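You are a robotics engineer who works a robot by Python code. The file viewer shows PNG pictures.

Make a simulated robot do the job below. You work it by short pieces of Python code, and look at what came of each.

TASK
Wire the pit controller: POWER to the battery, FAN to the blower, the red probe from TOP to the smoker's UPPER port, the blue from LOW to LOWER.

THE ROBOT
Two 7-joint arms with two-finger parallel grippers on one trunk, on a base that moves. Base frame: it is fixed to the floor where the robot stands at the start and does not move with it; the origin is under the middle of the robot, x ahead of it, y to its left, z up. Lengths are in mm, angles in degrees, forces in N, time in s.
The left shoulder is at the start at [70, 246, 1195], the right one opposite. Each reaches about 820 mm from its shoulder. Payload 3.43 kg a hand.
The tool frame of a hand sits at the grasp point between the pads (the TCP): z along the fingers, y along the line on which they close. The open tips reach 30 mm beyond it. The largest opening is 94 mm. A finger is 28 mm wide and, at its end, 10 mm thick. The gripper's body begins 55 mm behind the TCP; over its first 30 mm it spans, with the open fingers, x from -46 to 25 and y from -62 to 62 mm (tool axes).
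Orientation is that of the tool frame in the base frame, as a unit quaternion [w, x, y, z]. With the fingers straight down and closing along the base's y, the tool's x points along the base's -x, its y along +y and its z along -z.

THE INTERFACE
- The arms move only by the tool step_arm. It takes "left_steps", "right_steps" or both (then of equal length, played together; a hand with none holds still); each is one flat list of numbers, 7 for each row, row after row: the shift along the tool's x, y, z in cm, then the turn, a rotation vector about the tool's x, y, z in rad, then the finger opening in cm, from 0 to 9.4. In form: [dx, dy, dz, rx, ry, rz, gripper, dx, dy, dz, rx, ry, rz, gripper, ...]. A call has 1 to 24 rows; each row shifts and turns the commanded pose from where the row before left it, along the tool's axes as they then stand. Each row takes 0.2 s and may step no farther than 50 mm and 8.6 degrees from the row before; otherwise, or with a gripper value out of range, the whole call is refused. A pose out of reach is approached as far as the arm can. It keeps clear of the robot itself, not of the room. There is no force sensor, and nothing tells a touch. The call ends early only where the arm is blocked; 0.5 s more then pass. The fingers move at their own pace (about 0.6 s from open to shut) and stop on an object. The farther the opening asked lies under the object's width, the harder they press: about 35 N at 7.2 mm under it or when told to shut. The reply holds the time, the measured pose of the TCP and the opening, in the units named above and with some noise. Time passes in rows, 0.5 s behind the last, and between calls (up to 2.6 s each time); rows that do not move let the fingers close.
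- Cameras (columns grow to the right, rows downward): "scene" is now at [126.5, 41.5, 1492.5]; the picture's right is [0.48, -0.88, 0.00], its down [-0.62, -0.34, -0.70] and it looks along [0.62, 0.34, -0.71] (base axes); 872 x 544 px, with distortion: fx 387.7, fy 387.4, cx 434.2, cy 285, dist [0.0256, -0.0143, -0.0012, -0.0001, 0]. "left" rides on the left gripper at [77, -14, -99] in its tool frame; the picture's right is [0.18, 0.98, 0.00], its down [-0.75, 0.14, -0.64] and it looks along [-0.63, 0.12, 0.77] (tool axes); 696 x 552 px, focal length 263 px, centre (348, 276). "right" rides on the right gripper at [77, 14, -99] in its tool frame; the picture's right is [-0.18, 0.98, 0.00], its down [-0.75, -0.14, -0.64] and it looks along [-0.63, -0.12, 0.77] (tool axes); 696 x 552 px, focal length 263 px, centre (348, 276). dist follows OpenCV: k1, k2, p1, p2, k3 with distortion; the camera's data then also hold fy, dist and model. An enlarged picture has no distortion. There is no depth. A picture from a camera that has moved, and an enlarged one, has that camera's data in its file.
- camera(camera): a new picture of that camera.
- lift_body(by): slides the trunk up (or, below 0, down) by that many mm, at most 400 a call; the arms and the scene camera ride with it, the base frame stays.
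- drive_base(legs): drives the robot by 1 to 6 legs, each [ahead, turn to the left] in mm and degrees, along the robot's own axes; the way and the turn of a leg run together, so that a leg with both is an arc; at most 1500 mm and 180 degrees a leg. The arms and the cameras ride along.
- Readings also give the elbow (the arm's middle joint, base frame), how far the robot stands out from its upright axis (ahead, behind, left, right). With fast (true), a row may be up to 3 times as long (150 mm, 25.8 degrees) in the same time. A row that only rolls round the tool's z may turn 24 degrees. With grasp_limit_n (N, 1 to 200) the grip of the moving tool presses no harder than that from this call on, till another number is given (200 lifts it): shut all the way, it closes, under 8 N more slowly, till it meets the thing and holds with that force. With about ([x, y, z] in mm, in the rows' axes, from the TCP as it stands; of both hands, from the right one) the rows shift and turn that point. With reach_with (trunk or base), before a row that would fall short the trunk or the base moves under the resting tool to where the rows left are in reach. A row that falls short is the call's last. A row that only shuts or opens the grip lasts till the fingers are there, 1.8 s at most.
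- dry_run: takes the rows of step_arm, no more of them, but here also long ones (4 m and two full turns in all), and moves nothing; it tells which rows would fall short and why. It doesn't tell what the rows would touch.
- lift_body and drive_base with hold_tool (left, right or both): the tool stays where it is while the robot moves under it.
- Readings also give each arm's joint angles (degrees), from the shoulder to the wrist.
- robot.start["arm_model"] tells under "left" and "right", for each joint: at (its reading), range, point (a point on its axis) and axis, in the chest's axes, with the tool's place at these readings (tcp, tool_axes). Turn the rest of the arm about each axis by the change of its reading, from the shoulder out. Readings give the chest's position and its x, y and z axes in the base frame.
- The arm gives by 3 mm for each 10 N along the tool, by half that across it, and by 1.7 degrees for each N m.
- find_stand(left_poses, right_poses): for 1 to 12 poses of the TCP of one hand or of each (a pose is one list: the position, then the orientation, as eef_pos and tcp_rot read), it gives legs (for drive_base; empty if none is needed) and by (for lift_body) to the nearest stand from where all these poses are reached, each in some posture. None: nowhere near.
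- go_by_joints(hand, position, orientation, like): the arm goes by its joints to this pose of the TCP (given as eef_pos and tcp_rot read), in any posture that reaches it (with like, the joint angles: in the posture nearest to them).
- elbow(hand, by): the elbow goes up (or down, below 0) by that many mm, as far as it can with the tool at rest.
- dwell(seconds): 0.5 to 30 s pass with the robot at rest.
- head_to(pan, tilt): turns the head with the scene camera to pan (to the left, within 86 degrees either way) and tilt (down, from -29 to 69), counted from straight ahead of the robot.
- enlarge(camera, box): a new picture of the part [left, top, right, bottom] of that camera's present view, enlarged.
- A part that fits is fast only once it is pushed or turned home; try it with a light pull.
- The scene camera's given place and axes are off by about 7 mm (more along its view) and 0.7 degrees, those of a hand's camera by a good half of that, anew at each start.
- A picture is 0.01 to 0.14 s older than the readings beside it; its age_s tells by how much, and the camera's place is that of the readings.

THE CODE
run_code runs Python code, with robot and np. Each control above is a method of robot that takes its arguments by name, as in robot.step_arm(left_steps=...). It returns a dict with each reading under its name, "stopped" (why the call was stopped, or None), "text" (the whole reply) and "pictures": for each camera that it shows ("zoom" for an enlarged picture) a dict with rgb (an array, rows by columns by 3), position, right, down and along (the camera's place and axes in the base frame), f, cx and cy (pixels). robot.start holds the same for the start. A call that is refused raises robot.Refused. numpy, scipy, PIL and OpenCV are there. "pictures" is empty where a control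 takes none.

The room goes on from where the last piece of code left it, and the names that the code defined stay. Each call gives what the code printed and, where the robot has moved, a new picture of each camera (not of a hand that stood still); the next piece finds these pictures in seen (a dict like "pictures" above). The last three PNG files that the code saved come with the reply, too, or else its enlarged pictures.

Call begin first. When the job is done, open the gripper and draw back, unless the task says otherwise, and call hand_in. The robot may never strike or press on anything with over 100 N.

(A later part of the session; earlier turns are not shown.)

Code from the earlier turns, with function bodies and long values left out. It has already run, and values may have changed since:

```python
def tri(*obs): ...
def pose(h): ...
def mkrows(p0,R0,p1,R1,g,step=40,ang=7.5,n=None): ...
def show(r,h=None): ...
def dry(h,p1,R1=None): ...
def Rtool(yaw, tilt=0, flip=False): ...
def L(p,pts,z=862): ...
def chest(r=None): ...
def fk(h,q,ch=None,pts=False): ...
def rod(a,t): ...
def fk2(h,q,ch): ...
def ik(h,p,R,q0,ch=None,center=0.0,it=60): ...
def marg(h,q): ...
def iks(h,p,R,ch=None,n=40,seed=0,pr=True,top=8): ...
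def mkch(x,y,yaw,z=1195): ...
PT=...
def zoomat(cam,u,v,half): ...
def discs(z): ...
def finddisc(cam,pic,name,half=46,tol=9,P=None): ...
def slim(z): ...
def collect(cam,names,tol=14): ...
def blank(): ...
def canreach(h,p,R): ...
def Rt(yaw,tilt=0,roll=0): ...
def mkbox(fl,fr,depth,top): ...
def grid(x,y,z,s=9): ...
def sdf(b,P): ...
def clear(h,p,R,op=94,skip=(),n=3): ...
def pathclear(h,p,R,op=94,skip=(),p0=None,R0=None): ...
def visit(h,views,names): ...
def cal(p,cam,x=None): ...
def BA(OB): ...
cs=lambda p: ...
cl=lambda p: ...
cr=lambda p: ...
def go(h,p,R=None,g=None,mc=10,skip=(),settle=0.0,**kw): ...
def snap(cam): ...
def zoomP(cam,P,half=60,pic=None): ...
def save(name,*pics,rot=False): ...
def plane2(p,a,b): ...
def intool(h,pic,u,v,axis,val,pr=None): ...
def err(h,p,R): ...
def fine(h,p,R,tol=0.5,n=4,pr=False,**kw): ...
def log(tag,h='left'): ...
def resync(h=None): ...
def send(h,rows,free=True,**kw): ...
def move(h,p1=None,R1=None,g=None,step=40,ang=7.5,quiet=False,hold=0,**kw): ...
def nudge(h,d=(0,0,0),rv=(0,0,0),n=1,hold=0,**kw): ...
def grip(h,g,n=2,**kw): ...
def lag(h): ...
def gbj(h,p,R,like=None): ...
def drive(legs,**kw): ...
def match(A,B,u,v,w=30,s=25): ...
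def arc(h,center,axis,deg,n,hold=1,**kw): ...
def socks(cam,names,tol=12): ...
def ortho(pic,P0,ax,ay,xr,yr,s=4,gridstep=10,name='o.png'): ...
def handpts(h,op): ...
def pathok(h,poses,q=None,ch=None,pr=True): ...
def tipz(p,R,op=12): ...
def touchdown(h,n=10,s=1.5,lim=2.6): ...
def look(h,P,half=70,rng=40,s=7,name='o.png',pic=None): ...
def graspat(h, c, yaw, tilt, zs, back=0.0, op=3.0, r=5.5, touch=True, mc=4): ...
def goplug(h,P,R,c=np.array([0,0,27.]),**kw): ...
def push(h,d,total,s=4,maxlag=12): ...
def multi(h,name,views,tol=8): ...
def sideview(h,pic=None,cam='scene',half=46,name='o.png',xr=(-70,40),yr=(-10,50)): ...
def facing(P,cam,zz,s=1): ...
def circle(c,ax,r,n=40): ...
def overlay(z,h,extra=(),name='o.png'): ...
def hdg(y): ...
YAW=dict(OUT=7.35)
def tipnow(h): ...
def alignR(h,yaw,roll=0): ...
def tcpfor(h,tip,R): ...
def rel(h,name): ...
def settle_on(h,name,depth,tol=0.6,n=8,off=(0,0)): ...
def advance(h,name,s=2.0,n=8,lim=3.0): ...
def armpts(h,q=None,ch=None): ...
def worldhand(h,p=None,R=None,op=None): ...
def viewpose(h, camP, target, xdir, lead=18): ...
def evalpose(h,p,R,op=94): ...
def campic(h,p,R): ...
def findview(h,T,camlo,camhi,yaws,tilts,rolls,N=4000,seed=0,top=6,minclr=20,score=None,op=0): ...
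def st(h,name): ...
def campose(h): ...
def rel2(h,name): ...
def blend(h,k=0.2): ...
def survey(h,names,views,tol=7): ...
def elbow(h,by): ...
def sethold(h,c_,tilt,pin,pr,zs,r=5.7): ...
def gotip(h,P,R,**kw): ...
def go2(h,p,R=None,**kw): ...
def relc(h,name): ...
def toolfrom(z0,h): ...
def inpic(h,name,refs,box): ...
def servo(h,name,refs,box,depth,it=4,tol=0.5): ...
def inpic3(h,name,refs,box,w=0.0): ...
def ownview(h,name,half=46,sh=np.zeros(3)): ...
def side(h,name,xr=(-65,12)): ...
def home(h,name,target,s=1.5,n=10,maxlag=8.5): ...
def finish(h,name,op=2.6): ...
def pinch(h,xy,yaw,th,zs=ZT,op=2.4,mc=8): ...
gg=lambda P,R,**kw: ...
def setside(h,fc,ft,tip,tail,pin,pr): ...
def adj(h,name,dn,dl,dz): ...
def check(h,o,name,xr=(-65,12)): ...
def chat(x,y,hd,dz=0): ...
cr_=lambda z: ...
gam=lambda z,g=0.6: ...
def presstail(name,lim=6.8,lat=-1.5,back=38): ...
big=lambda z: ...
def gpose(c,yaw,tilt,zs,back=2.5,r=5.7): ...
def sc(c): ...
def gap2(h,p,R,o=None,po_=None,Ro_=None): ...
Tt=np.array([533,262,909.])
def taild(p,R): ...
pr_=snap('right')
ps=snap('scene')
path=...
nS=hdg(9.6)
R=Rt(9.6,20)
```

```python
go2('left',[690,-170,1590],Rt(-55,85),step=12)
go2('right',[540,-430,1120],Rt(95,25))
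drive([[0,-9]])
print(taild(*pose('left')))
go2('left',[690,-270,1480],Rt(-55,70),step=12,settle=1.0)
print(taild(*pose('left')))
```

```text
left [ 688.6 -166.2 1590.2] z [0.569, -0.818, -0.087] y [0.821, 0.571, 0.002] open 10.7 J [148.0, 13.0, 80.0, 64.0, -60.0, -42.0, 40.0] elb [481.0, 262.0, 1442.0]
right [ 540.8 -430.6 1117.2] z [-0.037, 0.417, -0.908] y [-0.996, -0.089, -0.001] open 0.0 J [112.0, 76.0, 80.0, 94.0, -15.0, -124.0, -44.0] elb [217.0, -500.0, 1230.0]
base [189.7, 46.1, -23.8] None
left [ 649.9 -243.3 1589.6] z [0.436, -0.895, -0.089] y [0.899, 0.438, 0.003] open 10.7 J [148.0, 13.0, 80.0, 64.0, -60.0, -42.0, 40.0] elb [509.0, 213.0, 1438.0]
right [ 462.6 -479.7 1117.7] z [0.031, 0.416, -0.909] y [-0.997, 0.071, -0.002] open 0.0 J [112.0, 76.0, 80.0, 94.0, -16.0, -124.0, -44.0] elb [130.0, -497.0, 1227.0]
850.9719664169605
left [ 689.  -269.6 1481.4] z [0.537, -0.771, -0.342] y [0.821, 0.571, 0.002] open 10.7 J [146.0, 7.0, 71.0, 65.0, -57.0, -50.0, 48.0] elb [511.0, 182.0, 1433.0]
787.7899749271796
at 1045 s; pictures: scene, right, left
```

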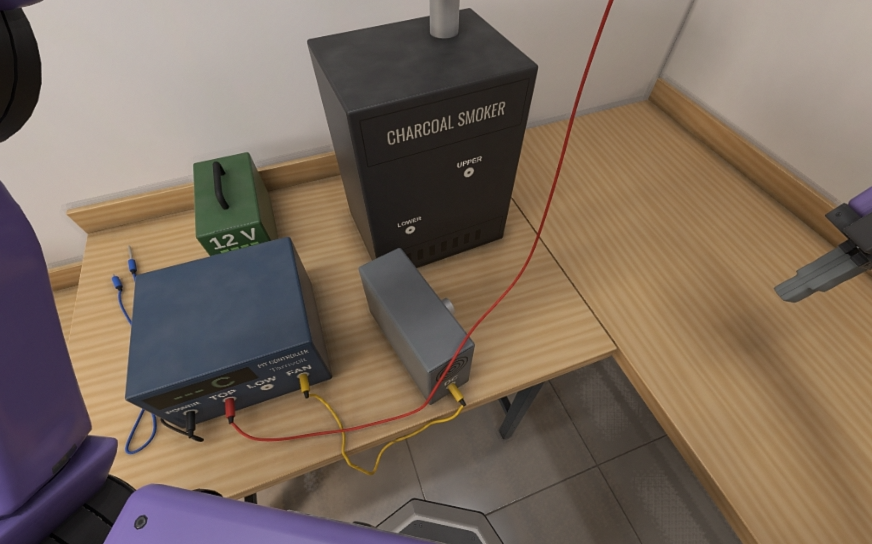

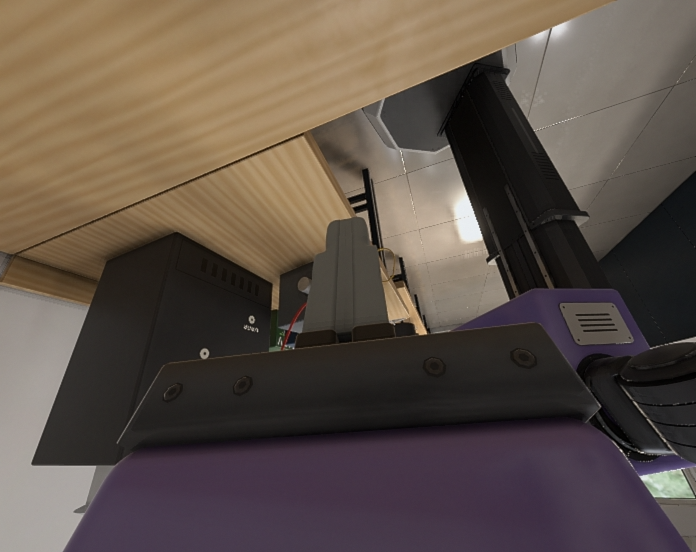

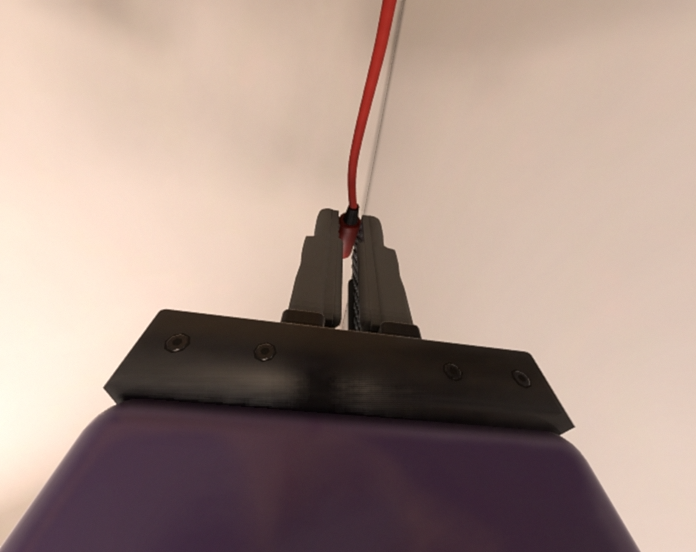

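```python
go2('right',[560,-330,1060],Rt(75,25),settle=0.6)
pr_=snap('right');ps=snap('scene');save('s.png',zoomP('right',[530,-50,960],80,pr_),zoomP('scene',[530,-50,960],70,ps))
```

```text
right [ 561.2 -329.8 1060.8] z [0.111, 0.406, -0.907] y [-0.967, 0.254, -0.004] open 0.0 J [106.0, 59.0, 77.0, 103.0, -34.0, -90.0, -32.0] elb [219.0, -491.0, 1239.0]
at 1048 s; pictures: scene, right, s.png
```

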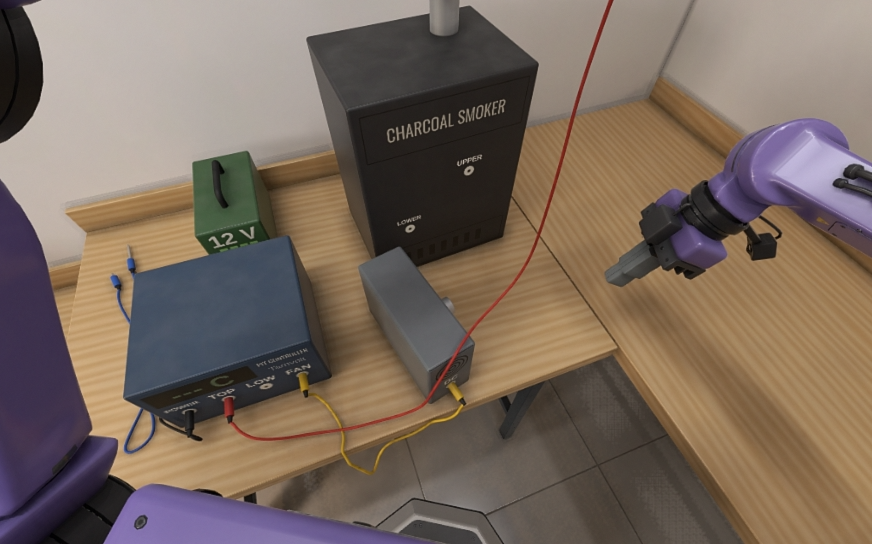

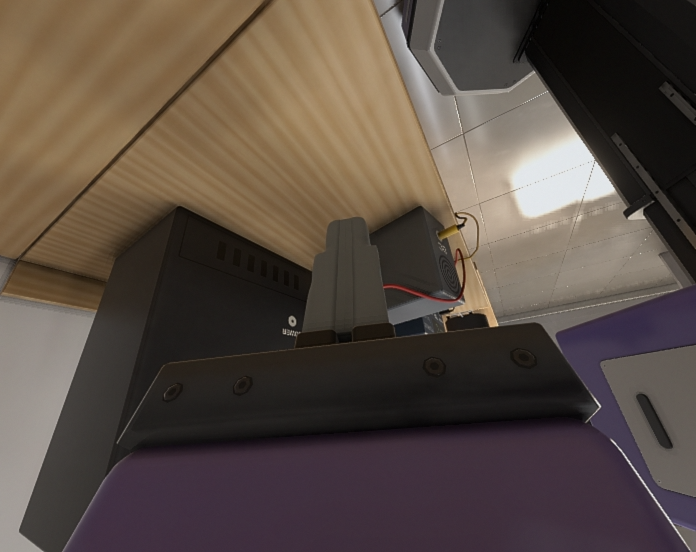

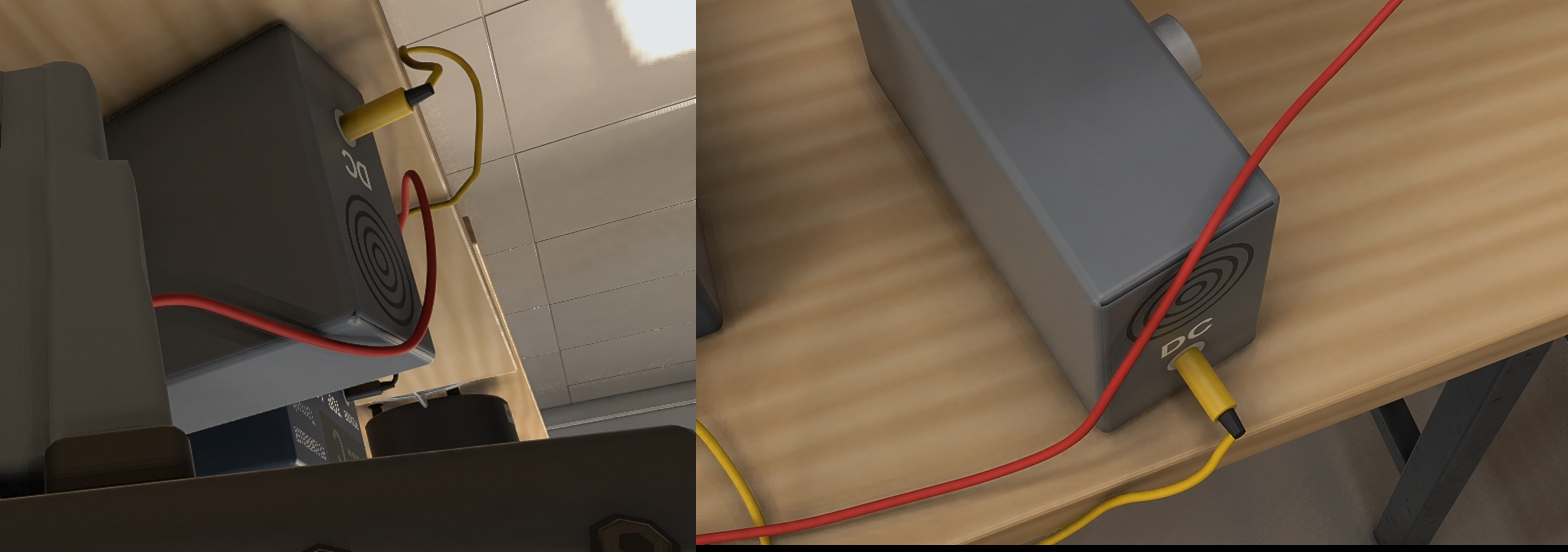

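```python
for P,a in (([700,-230,1640],(-55,90)),([780,-180,1640],(-45,90)),([780,-220,1520],(-45,75))):
    print(taild(P,Rt(*a)),pathok('left',[(np.array(P,float),Rt(*a))]))
go2('left',[700,-230,1640],Rt(-55,90),step=12)
go2('left',[780,-180,1640],Rt(-45,90),step=10,settle=1.0)
ps=snap('scene');za=zoomP('scene',[560,0,960],90,ps)
go2('left',[780,-220,1520],Rt(-45,75),step=10,settle=1.0)
ps=snap('scene');save('s.png',za,zoomP('scene',[560,0,960],90,ps))
```

```text
[ 700. -230. 1640.] [148.0, 5.0, 77.0, 46.0, -60.0, -44.0, 37.0] 22
893.4696541952356 True
[ 780. -180. 1640.] [146.0, 6.0, 73.0, 39.0, -62.0, -46.0, 36.0] 24
885.5621130298971 True
[ 780. -220. 1520.] [144.0, 8.0, 68.0, 54.0, -60.0, -51.0, 46.0] 26
808.8448459800665 True
left [ 700.7 -230.1 1639.9] z [0.569, -0.822, 0.001] y [0.822, 0.569, 0.004] open 10.7 J [149.0, 6.0, 76.0, 48.0, -59.0, -43.0, 37.0] elb [499.0, 180.0, 1440.0]
left [ 779.2 -179.8 1640. ] z [0.71, -0.704, -0.004] y [0.704, 0.71, -0.002] open 10.7 J [147.0, 7.0, 71.0, 42.0, -62.0, -45.0, 37.0] elb [511.0, 180.0, 1434.0]
left [ 780.1 -221.5 1521. ] z [0.686, -0.679, -0.261] y [0.704, 0.711, 0.0] open 10.7 J [143.0, 8.0, 69.0, 54.0, -62.0, -52.0, 47.0] elb [525.0, 182.0, 1422.0]
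at 1059 s; pictures: scene, left, s.png
```

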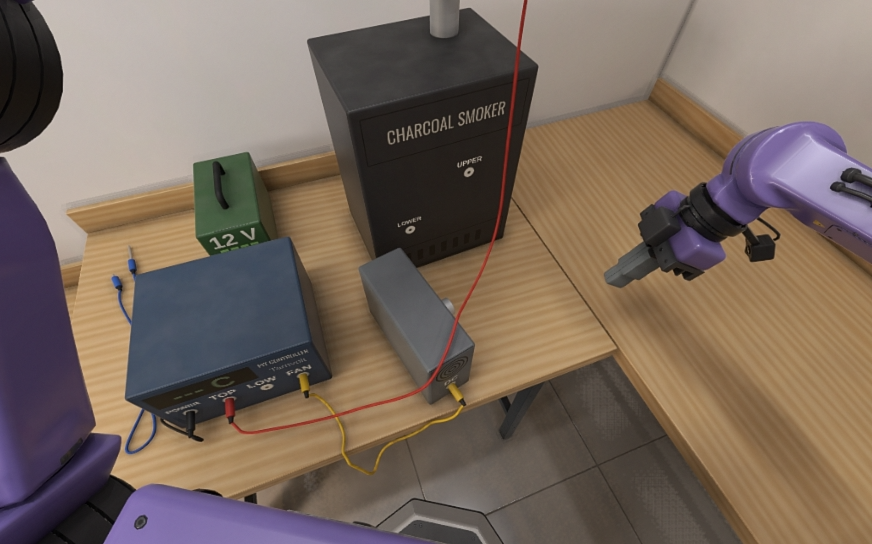

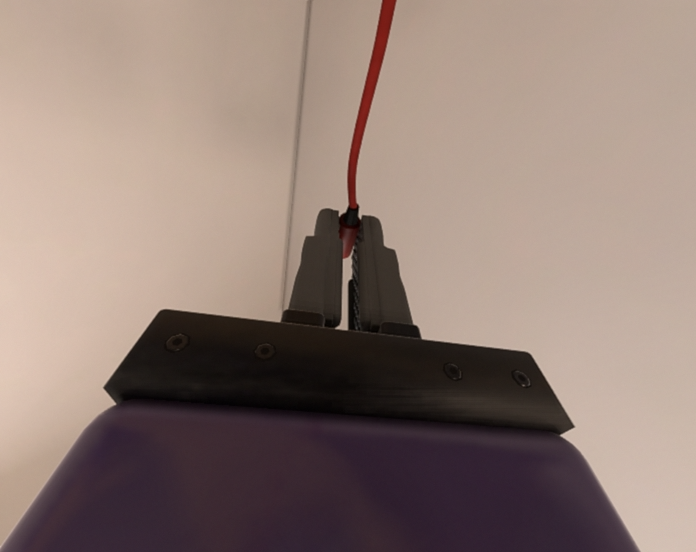

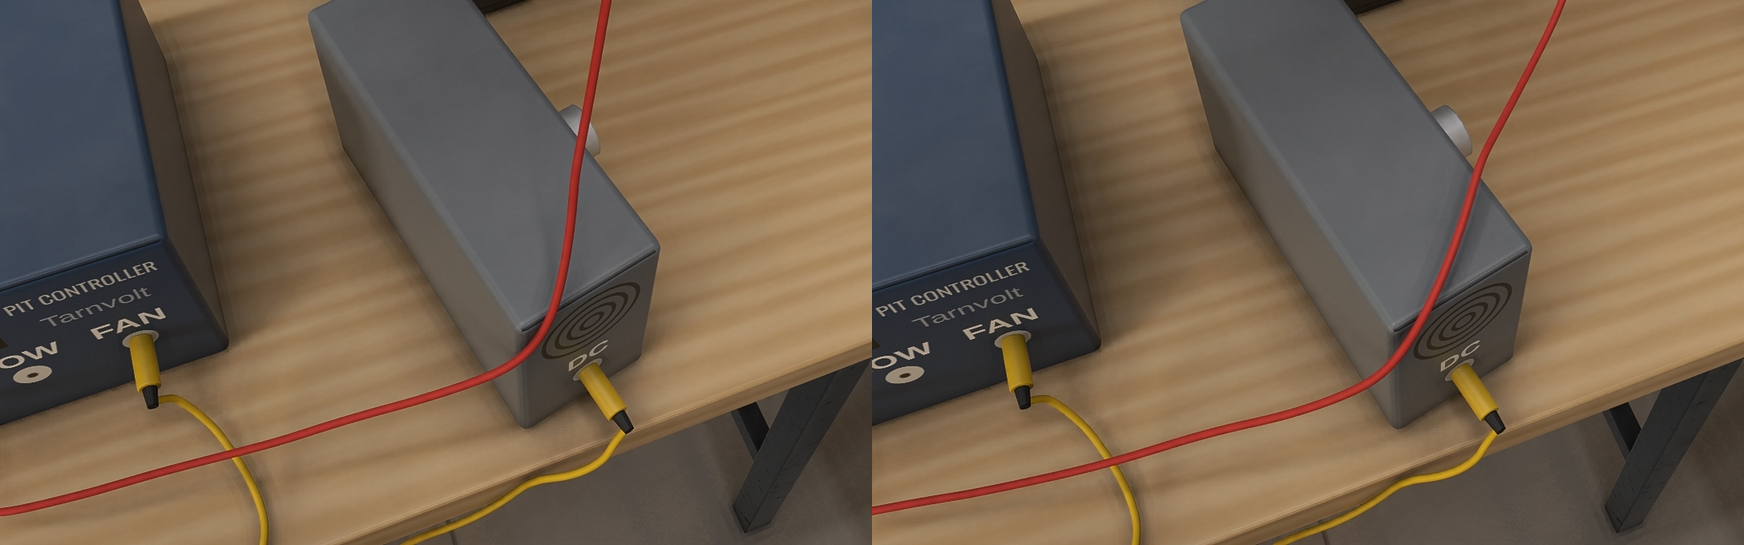

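```python
path=[(np.array([620,-80,1570.]),Rt(-50,80)),(np.array([560,70,1660.]),Rt(-55,90)),(np.array([700,70,1690.]),Rt(-45,90))]
print([round(taild(*x)) for x in path],pathok('left',path))
go2('left',*path[0],step=15);go2('left',*path[1],step=12,settle=0.8)
ps=snap('scene');za=zoomP('scene',[560,60,960],90,ps)
go2('left',*path[2],step=12,settle=1.0)
ps=snap('scene');save('s.png',za,zoomP('scene',[560,60,960],90,ps))
```

```text
[ 620.  -80. 1570.] [168.0, 36.0, 70.0, 95.0, -59.0, -57.0, 60.0] 2
[ 560.   70. 1660.] [169.0, 53.0, 89.0, 93.0, -50.0, -73.0, 52.0] 1
[ 700.   70. 1690.] [160.0, 44.0, 85.0, 73.0, -58.0, -69.0, 39.0] 10
[737, 762, 810] True
left [ 620.   -81.3 1571.5] z [0.633, -0.754, -0.173] y [0.765, 0.644, -0.005] open 10.7 J [155.0, 38.0, 88.0, 94.0, -67.0, -69.0, 66.0] elb [508.0, 345.0, 1417.0]
left [ 558.6   70.3 1658. ] z [0.572, -0.82, -0.003] y [0.82, 0.572, 0.005] open 10.7 J [157.0, 53.0, 104.0, 93.0, -55.0, -80.0, 56.0] elb [501.0, 406.0, 1379.0]
left [ 701.    71.7 1689.8] z [0.711, -0.704, 0.0] y [0.704, 0.711, 0.0] open 10.7 J [150.0, 44.0, 101.0, 73.0, -66.0, -76.0, 43.0] elb [525.0, 368.0, 1394.0]
at 1072 s; pictures: scene, left, s.png
```

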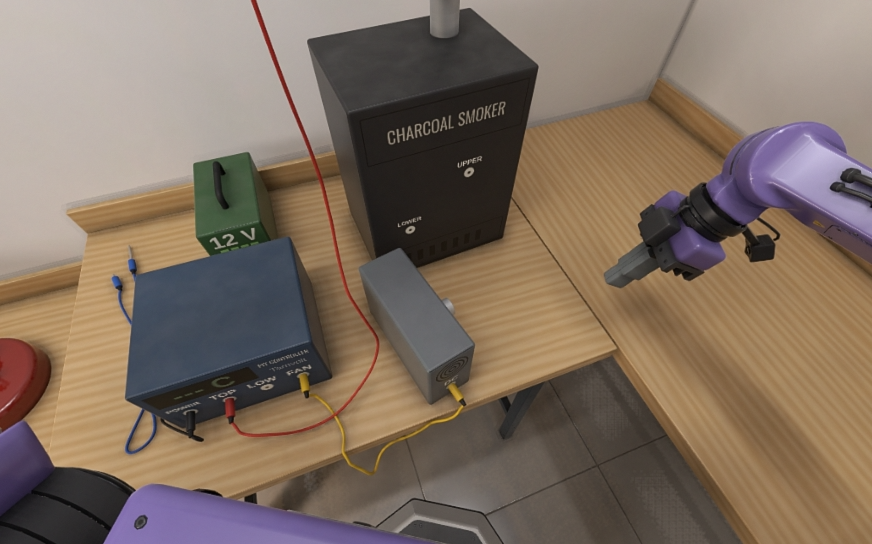

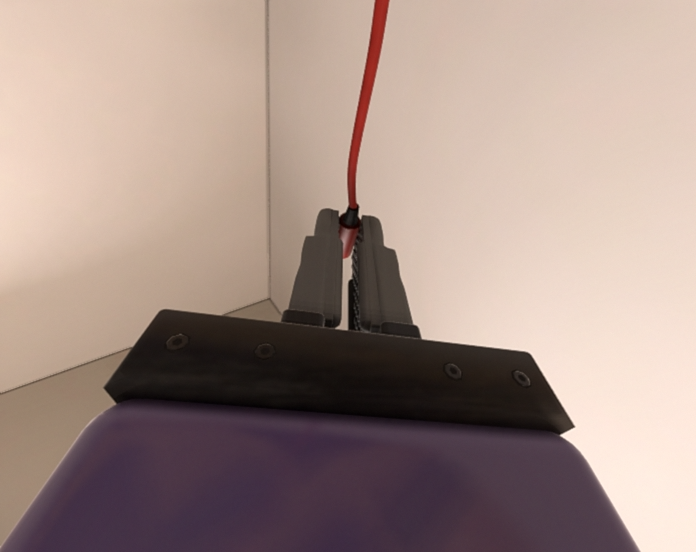

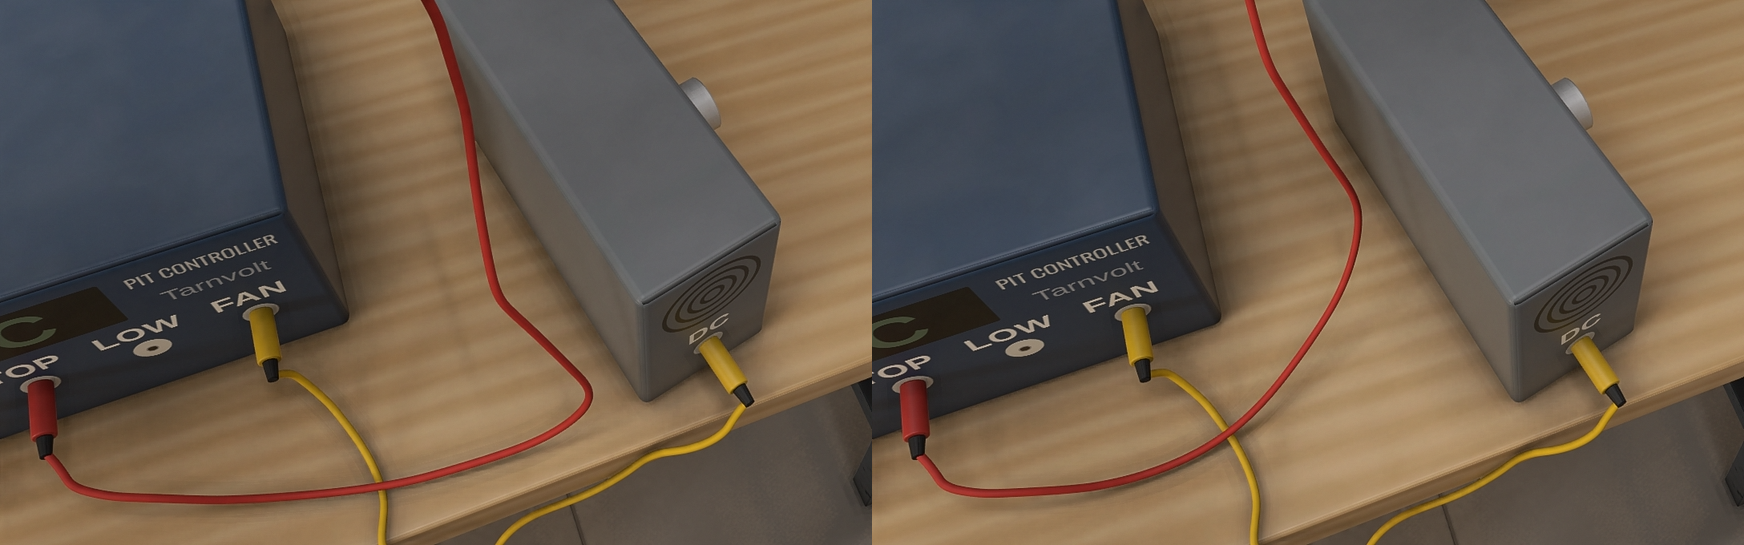

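```python
path=[(np.array([690,-60,1610.]),Rt(-45,85)),(np.array([660,-200,1480.]),Rt(-45,70)),(np.array([630,-270,1330.]),Rt(-45,55))]
print(pathok('left',path))
go2('right',[540,-430,1100],Rt(90,25))
go2('left',*path[0],step=12);go2('left',*path[1],step=12,settle=0.8)
ps=snap('scene');za=zoomP('scene',[600,-20,960],100,ps)
go2('left',*path[2],step=12,settle=1.0)
ps=snap('scene');save('s.png',za,zoomP('scene',[600,-20,960],100,ps))
```

```text
[ 690.  -60. 1610.] [147.0, 37.0, 94.0, 84.0, -76.0, -70.0, 60.0] 23
[ 660. -200. 1480.] [143.0, 20.0, 87.0, 84.0, -75.0, -73.0, 75.0] 27
[ 630. -270. 1330.] [136.0, 8.0, 81.0, 85.0, -72.0, -74.0, 85.0] 31
True
right [ 537.7 -430.8 1101.8] z [0.006, 0.428, -0.904] y [-1.0, 0.001, -0.006] open 0.0 J [107.0, 62.0, 80.0, 88.0, -19.0, -114.0, -48.0] elb [204.0, -492.0, 1241.0]
left [ 689.  -61. 1610.] z [0.705, -0.704, -0.087] y [0.707, 0.708, 0.001] open 10.7 J [147.0, 37.0, 94.0, 84.0, -76.0, -70.0, 60.0] elb [535.0, 326.0, 1406.0]
left [ 656.9 -199.5 1480.6] z [0.666, -0.661, -0.345] y [0.703, 0.711, -0.003] open 10.7 J [143.0, 20.0, 87.0, 84.0, -75.0, -73.0, 76.0] elb [539.0, 237.0, 1421.0]
left [ 630.3 -271.8 1328.3] z [0.579, -0.579, -0.574] y [0.707, 0.708, -0.001] open 10.7 J [136.0, 8.0, 81.0, 85.0, -72.0, -74.0, 85.0] elb [545.0, 171.0, 1403.0]
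at 1086 s; pictures: scene, right, left, s.png
```

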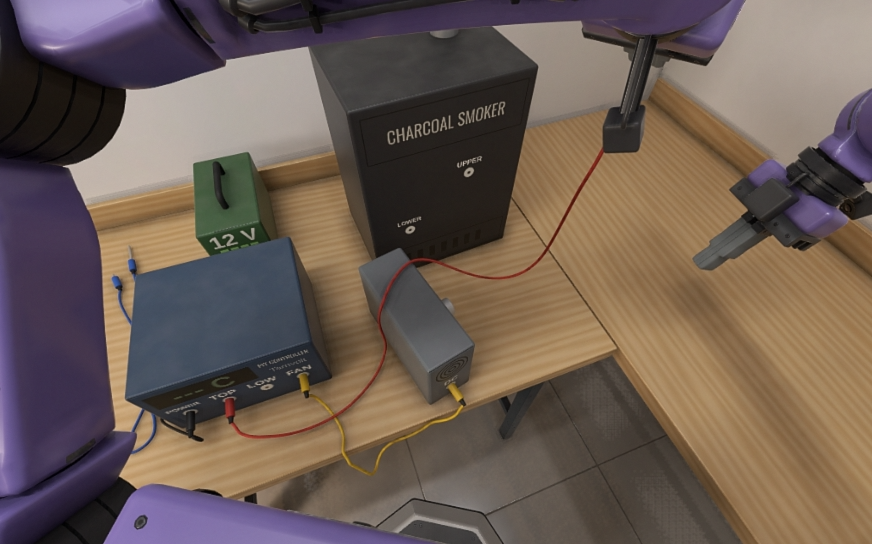

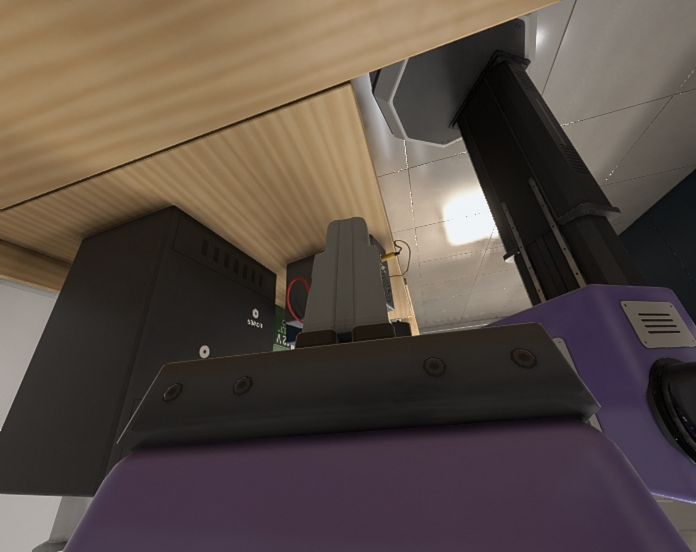

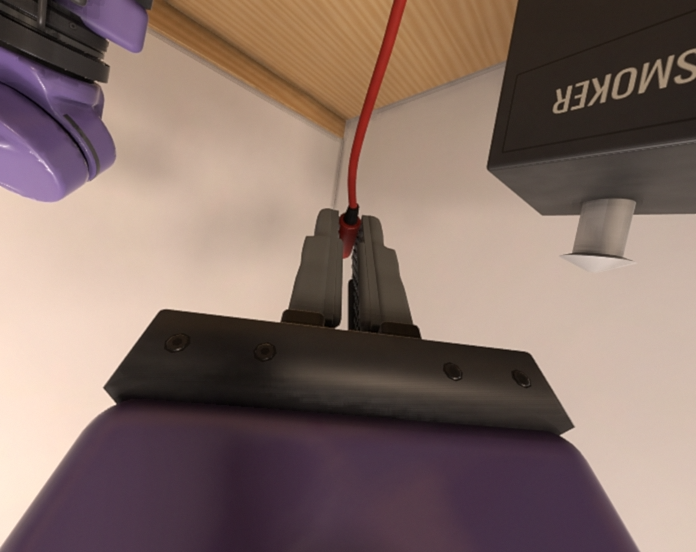

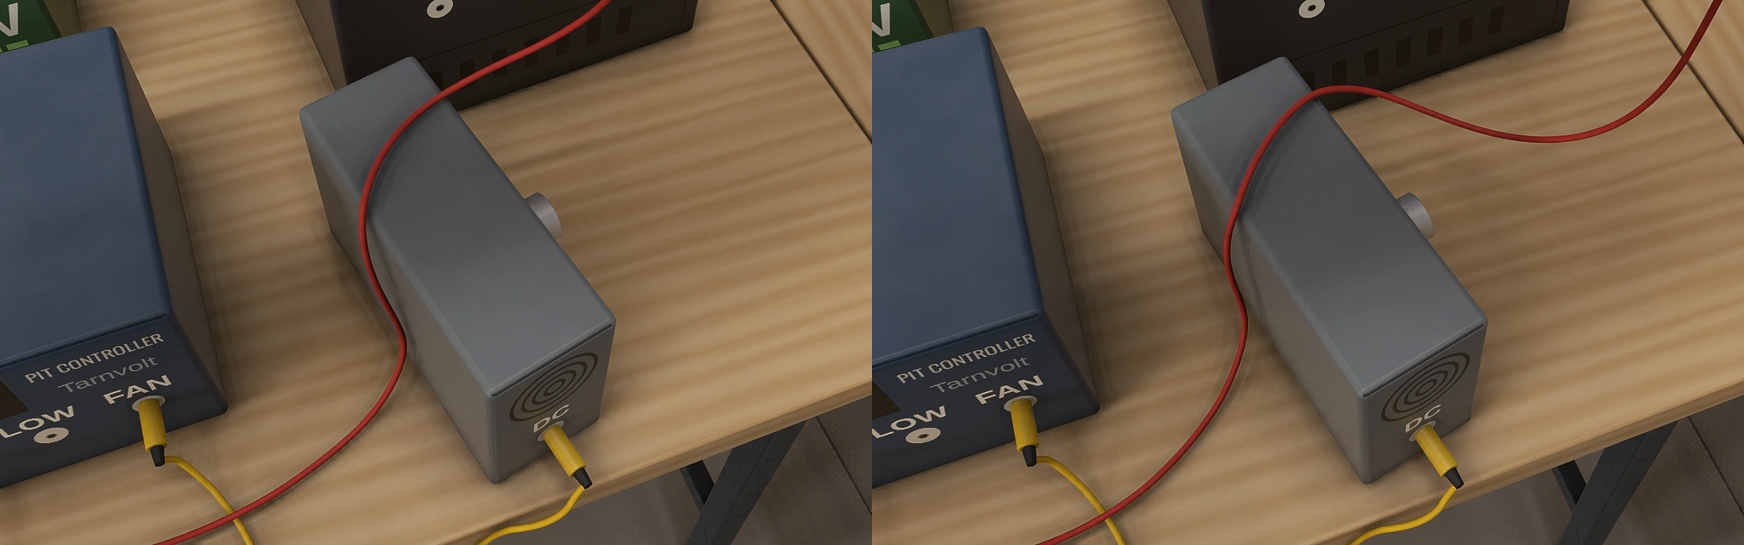

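```python
go2('right',[480,-520,1080],Rt(80,20))
path=[(np.array([520,-290,1380.]),Rt(-60,55)),(np.array([470,-290,1420.]),Rt(-70,60))]
print(pathok('left',path))
go2('left',*path[0],step=12,settle=0.5)
ps=snap('scene');za=zoomP('scene',[600,-20,960],100,ps)
go2('left',*path[1],step=12,settle=1.0)
ps=snap('scene');save('s.png',za,zoomP('scene',[600,-20,960],100,ps))
```

```text
right [ 479.7 -517.  1079.7] z [0.057, 0.339, -0.939] y [-0.985, 0.171, 0.002] open 0.0 J [110.0, 73.0, 76.0, 88.0, -26.0, -116.0, -49.0] elb [143.0, -498.0, 1226.0]
[ 520. -290. 1380.] [139.0, 5.0, 91.0, 85.0, -64.0, -74.0, 77.0] 28
[ 470. -290. 1420.] [139.0, 6.0, 98.0, 86.0, -65.0, -70.0, 70.0] 29
True
left [ 519.1 -291.1 1379.7] z [0.408, -0.709, -0.575] y [0.867, 0.499, -0.001] open 10.7 J [139.0, 5.0, 91.0, 84.0, -63.0, -74.0, 76.0] elb [525.0, 163.0, 1419.0]
left [ 470.9 -288.8 1420.8] z [0.297, -0.814, -0.499] y [0.939, 0.344, -0.001] open 10.7 J [139.0, 6.0, 98.0, 86.0, -65.0, -70.0, 70.0] elb [523.0, 171.0, 1420.0]
at 1093 s; pictures: scene, right, left, s.png
```

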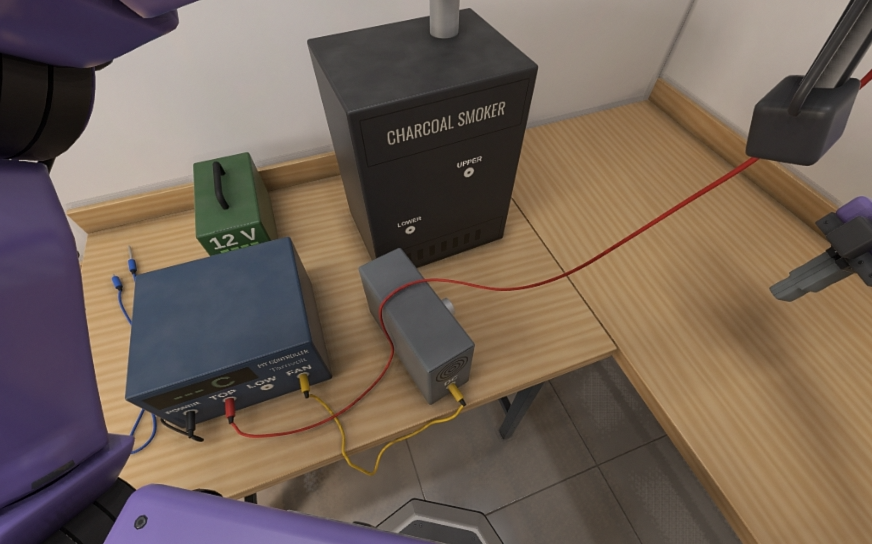

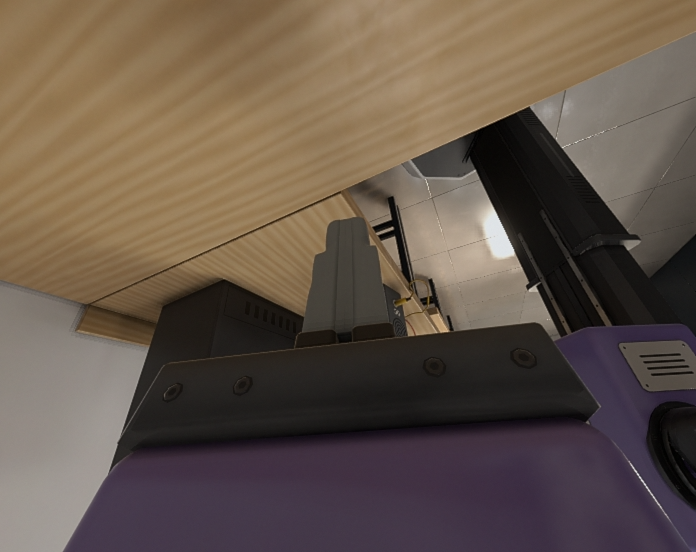

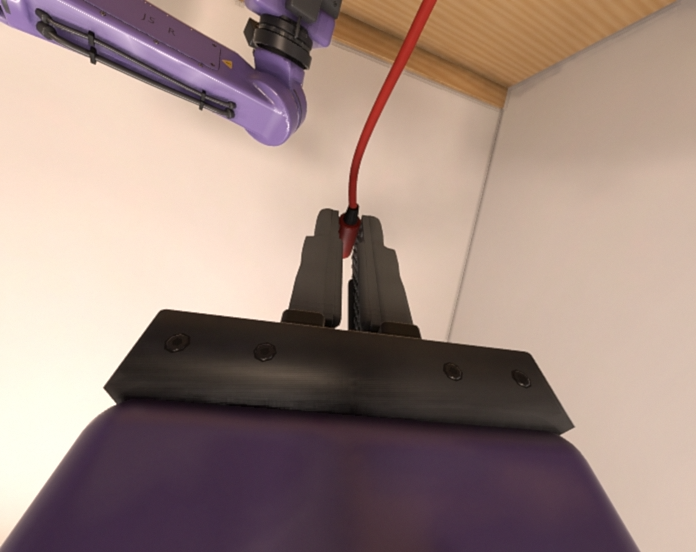

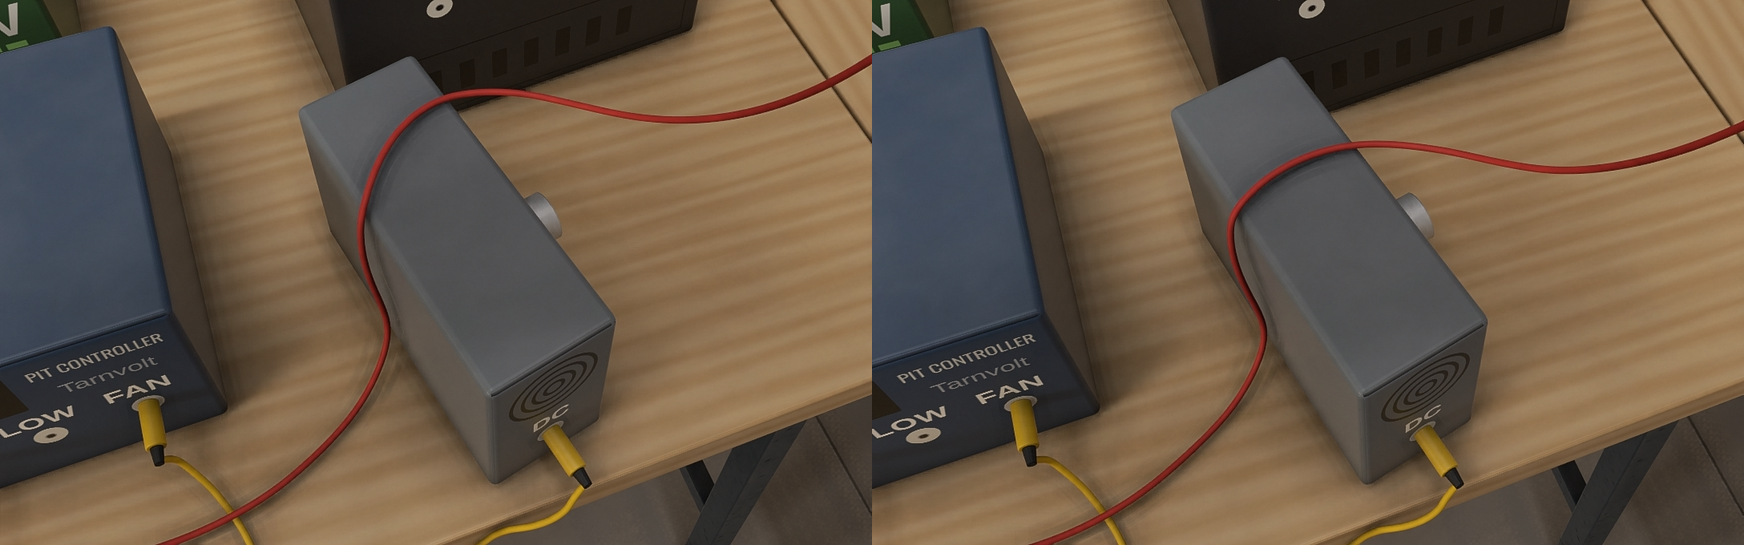

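```python
path=[(np.array([470,-280,1450.]),Rt(-100,65)),(np.array([420,-255,1480.]),Rt(-105,70)),(np.array([480,-270,1300.]),Rt(-90,55))]
print(pathok('left',path))
go2('left',*path[0],step=12);go2('left',*path[1],step=10,settle=0.8)
ps=snap('scene');za=zoomP('scene',[600,-20,960],100,ps)
go2('left',*path[2],step=12,settle=1.0)
ps=snap('scene');save('s.png',za,zoomP('scene',[600,-20,960],100,ps))
```

```text
[ 470. -280. 1450.] [121.0, 10.0, 114.0, 83.0, -55.0, -64.0, 30.0] 33
[ 420. -255. 1480.] [122.0, 11.0, 118.0, 89.0, -55.0, -61.0, 32.0] 29
[ 480. -270. 1300.] [120.0, 16.0, 99.0, 104.0, -70.0, -58.0, 50.0] 39
True
left [ 469.3 -281.1 1450.4] z [-0.16, -0.892, -0.422] y [0.984, -0.177, 0.001] open 10.7 J [121.0, 9.0, 114.0, 83.0, -55.0, -64.0, 30.0] elb [584.0, 165.0, 1354.0]
left [ 419.4 -255.6 1481.3] z [-0.243, -0.907, -0.344] y [0.966, -0.258, -0.003] open 10.7 J [122.0, 10.0, 118.0, 88.0, -54.0, -61.0, 32.0] elb [580.0, 170.0, 1361.0]
left [ 478.  -269.5 1299.6] z [0.003, -0.817, -0.576] y [1.0, 0.003, -0.0] open 10.7 J [119.0, 16.0, 100.0, 104.0, -70.0, -59.0, 50.0] elb [602.0, 190.0, 1338.0]
at 1103 s; pictures: scene, left, s.png
```

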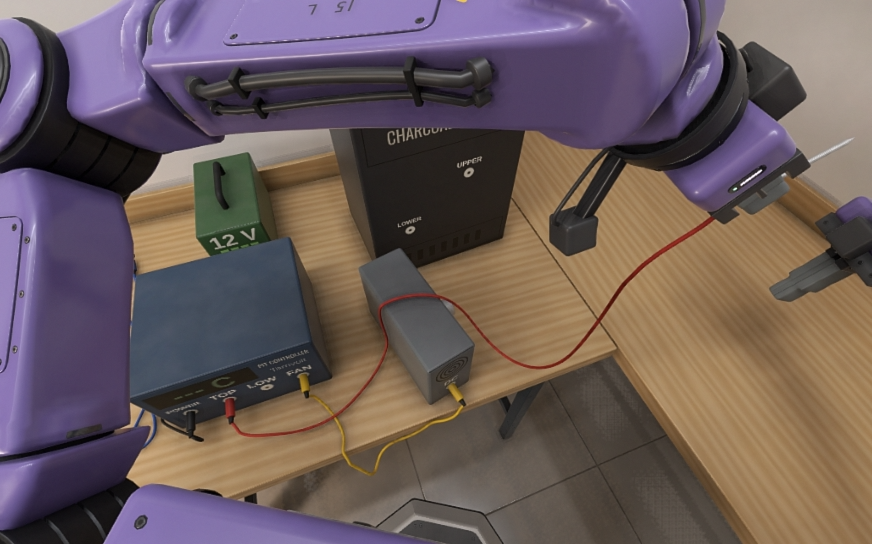

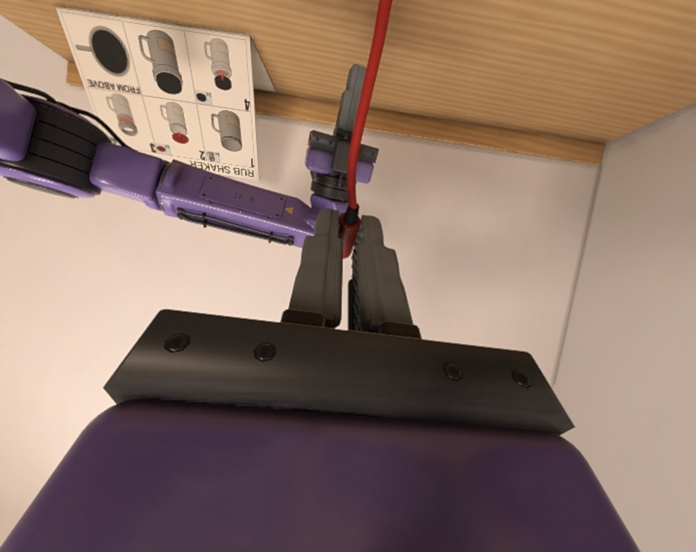

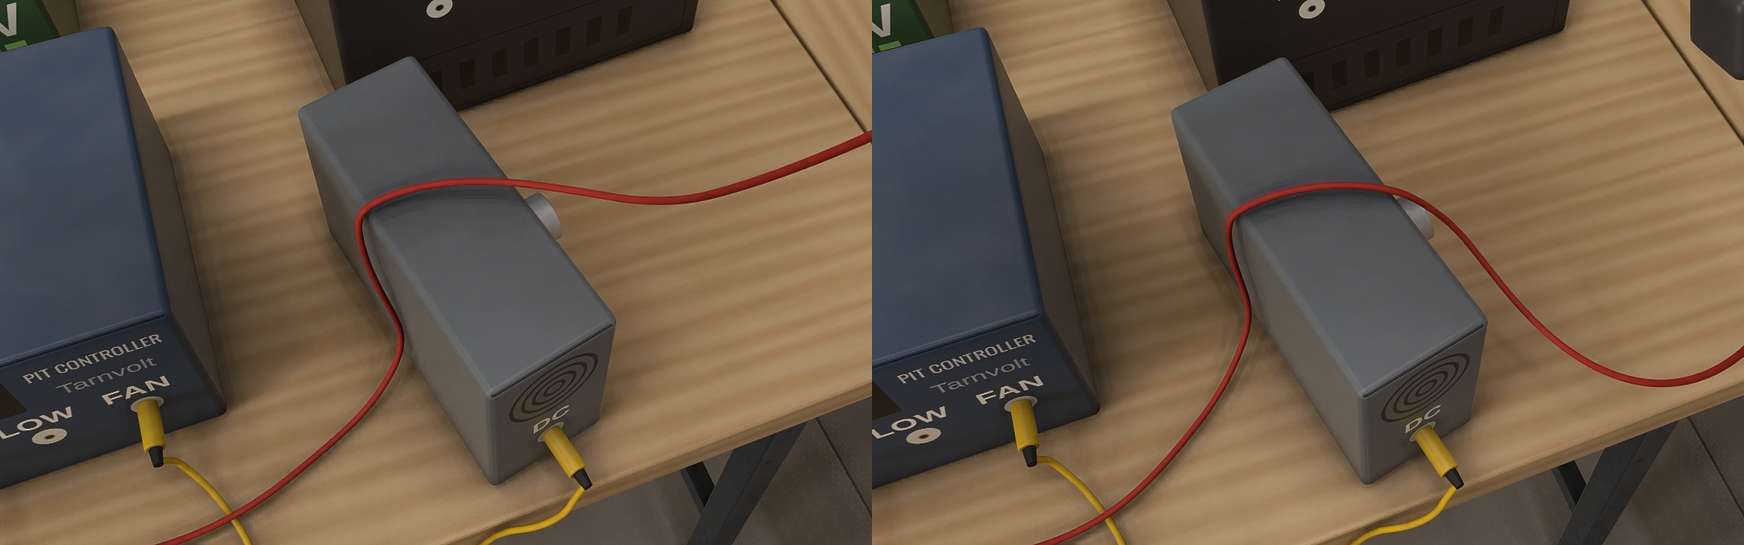

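```python
P=np.array([560,-240,1160.]);cpos=snap('scene')['position'];print(cpos)
for zz in ([-0.3,-1,-0.7],[-0.6,-1,-0.5],[0,-1,-0.5]):
    R=facing(P,cpos,zz);print(R.round(2).tolist(),pathok('left',[(P-R@[0,0,27],R)]),pathclear('left',P-R@[0,0,27],R,12))
R=facing(P,cpos,[-0.3,-1,-0.7])
go2('left',P-R@[0,0,27],R,settle=1.0,step=15)
im,z=sideview('left',half=50,xr=(-80,30),yr=(-5,65))
```

```text
[ 307.54    5.77 1491.38]
[ 581.01 -223.46 1163.74] [70.0, 20.0, 117.0, 81.0, -15.0, -81.0, -3.0] 30
[[-0.35, 0.52, -0.78], [0.61, -0.51, -0.61], [-0.72, -0.69, -0.14]] True (-9.4, 'body', 'smoker')
[ 580.68 -222.92 1163.09] [68.0, 21.0, 118.0, 82.0, -16.0, -79.0, -4.0] 29
[[-0.38, 0.52, -0.77], [0.58, -0.51, -0.63], [-0.72, -0.69, -0.11]] True (-8.5, 'body', 'smoker')
[ 576.52 -218.87 1156.92] [53.0, 25.0, 126.0, 95.0, -24.0, -58.0, -13.0] 21
[[-0.59, 0.52, -0.61], [0.36, -0.51, -0.78], [-0.72, -0.69, 0.11]] True (13.0, 'body', 'smoker')
Traceback (most recent call last):
  File "code186", line 5, in <module>
    go2('left',P-R@[0,0,27],R,settle=1.0,step=15)
    ~~~^^^^^^^^^^^^^^^^^^^^^^^^^^^^^^^^^^^^^^^^^^
  File "code95", line 9, in go2
    return go(h,p,R,**kw)
  File "code29", line 5, in go
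    if c[0]<mc: raise Exception(f'too near {c}')
                ^^^^^^^^^^^^^^^^^^^^^^^^^^^^^^^^
Exception: too near (-9.4, 'body', 'smoker')
at 1103 s; pictures: none, as the robot has not moved
```

```python
P=np.array([510,-230,1160.])
for zz in ([0,-1,-0.5],[0.3,-1,-0.7],[0.2,-1,-0.3]):
    R=facing(P,cpos,zz);print(R.round(2).tolist(),pathok('left',[(P-R@[0,0,27],R)]),pathclear('left',P-R@[0,0,27],R,12))
R=facing(P,cpos,[0.3,-1,-0.7])
go2('left',P-R@[0,0,27],R,settle=1.0,step=15,mc=25)
im,z=sideview('left',half=50,xr=(-80,30),yr=(-5,65))
```

```text
[ 525.52 -208.66 1154.3 ] [44.0, 26.0, 127.0, 107.0, -30.0, -48.0, -12.0] 20
[[-0.69, 0.45, -0.57], [0.33, -0.52, -0.79], [-0.65, -0.73, 0.21]] True (44.2, 'body', 'blower')
[ 522.38 -207.53 1151.58] [35.0, 24.0, 131.0, 111.0, -36.0, -40.0, -16.0] 16
[[-0.77, 0.45, -0.46], [0.2, -0.52, -0.83], [-0.61, -0.73, 0.31]] True (19.7, 'body', 'blower')
[ 516.81 -206.93 1147.75] [68.0, 36.0, 88.0, 116.0, -124.0, 37.0, 48.0] 28
[[-0.86, 0.45, -0.25], [-0.02, -0.52, -0.85], [-0.51, -0.73, 0.45]] True (-13.0, 'body', 'blower')
Traceback (most recent call last):
  File "code187", line 5, in <module>
    go2('left',P-R@[0,0,27],R,settle=1.0,step=15,mc=25)
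    ~~~^^^^^^^^^^^^^^^^^^^^^^^^^^^^^^^^^^^^^^^^^^^^^^^^
  File "code95", line 9, in go2
    return go(h,p,R,**kw)
  File "code29", line 5, in go
    if c[0]<mc: raise Exception(f'too near {c}')
                ^^^^^^^^^^^^^^^^^^^^^^^^^^^^^^^^
Exception: too near (19.7, 'body', 'blower')
at 1103 s; pictures: none, as the robot has not moved
```

```python
R=alignR('left',9.6);U=PT['UPPER']
path=[(np.array([540,-250,1220.]),Rt(-50,35)),(tcpfor('left',U-nS*110+[0,-15,50],R),Rt(0,20)),(tcpfor('left',U-nS*45,R),R),(tcpfor('left',U+nS*50,R),R)]
print(pathok('left',path),clear('left',*path[-1],12))
for p_,R_ in path[:3]: go2('left',p_,R_,step=15)
T=U-nS*25
def sc(c):
    d=c-T; return np.linalg.norm(d)+1.5*abs(d@nS+20)+2*abs(d[2])
res=findview('right',T,T+[-60,-260,-50],T+[50,-100,50],(30,170),(0,70),(-30,30),N=7000,top=8,score=sc,minclr=25)
```

```text
[ 540. -250. 1220.] [133.0, 6.0, 82.0, 96.0, -57.0, -79.0, 89.0] 29
[ 617.49 -214.99 1147.66] [133.0, -3.0, 64.0, 80.0, -34.0, -92.0, 122.0] 20
[ 681.58 -189.15 1097.66] [128.0, -1.0, 56.0, 78.0, -39.0, -88.0, 125.0] 22
[ 775.25 -173.3  1097.66] [120.0, 1.0, 55.0, 63.0, -41.0, -90.0, 112.0] 24
True [(3.0, 'body', 'smoker'), (3.0, 'finger', 'smoker'), (124.7, 'cam', 'smoker')]
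left [ 541.4 -249.6 1220.3] z [0.364, -0.441, -0.82] y [0.769, 0.639, -0.002] open 10.7 J [133.0, 6.0, 81.0, 96.0, -57.0, -79.0, 88.0] elb [549.0, 161.0, 1391.0]
left [ 616.6 -216.3 1149.5] z [0.344, 0.003, -0.939] y [0.003, 1.0, 0.005] open 10.7 J [134.0, -4.0, 63.0, 80.0, -33.0, -92.0, 122.0] elb [533.0, 113.0, 1386.0]
left [ 680.8 -187.5 1098.9] z [0.339, 0.059, -0.939] y [-0.163, 0.987, 0.004] open 10.7 J [129.0, -1.0, 56.0, 79.0, -38.0, -87.0, 124.0] elb [557.0, 118.0, 1365.0]
291 [ 694. -294. 1041.] [148.  23. -21.] clr 26 link 98 (87, 263) cam [ 768. -381. 1094.] [91.0, 19.0, 89.0, 48.0, -18.0, -120.0, -105.0]
294 [ 729. -306. 1026.] [153.   7. -30.] clr 45 link 118 (141, 285) cam [ 782. -396. 1097.] [87.0, 24.0, 94.0, 54.0, -35.0, -98.0, -121.0]
295 [ 722. -293. 1060.] [134.  32. -30.] clr 42 link 111 (209, 248) cam [ 779. -401. 1091.] [90.0, 14.0, 93.0, 32.0, -9.0, -121.0, -103.0]
305 [ 677. -298. 1034.] [148.  23. -26.] clr 32 link 121 (55, 236) cam [ 750. -389. 1082.] [90.0, 26.0, 90.0, 56.0, -18.0, -114.0, -109.0]
312 [ 702. -266. 1062.] [113.  49. -15.] clr 26 link 117 (216, 266) cam [ 737. -388. 1065.] [89.0, 16.0, 89.0, 39.0, 2.0, -122.0, -76.0]
316 [ 672. -316. 1052.] [139.  40. -14.] clr 48 link 101 (78, 273) cam [ 751. -412. 1075.] [92.0, 9.0, 81.0, 23.0, 17.0, -154.0, -81.0]
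at 1109 s; pictures: scene, left
```

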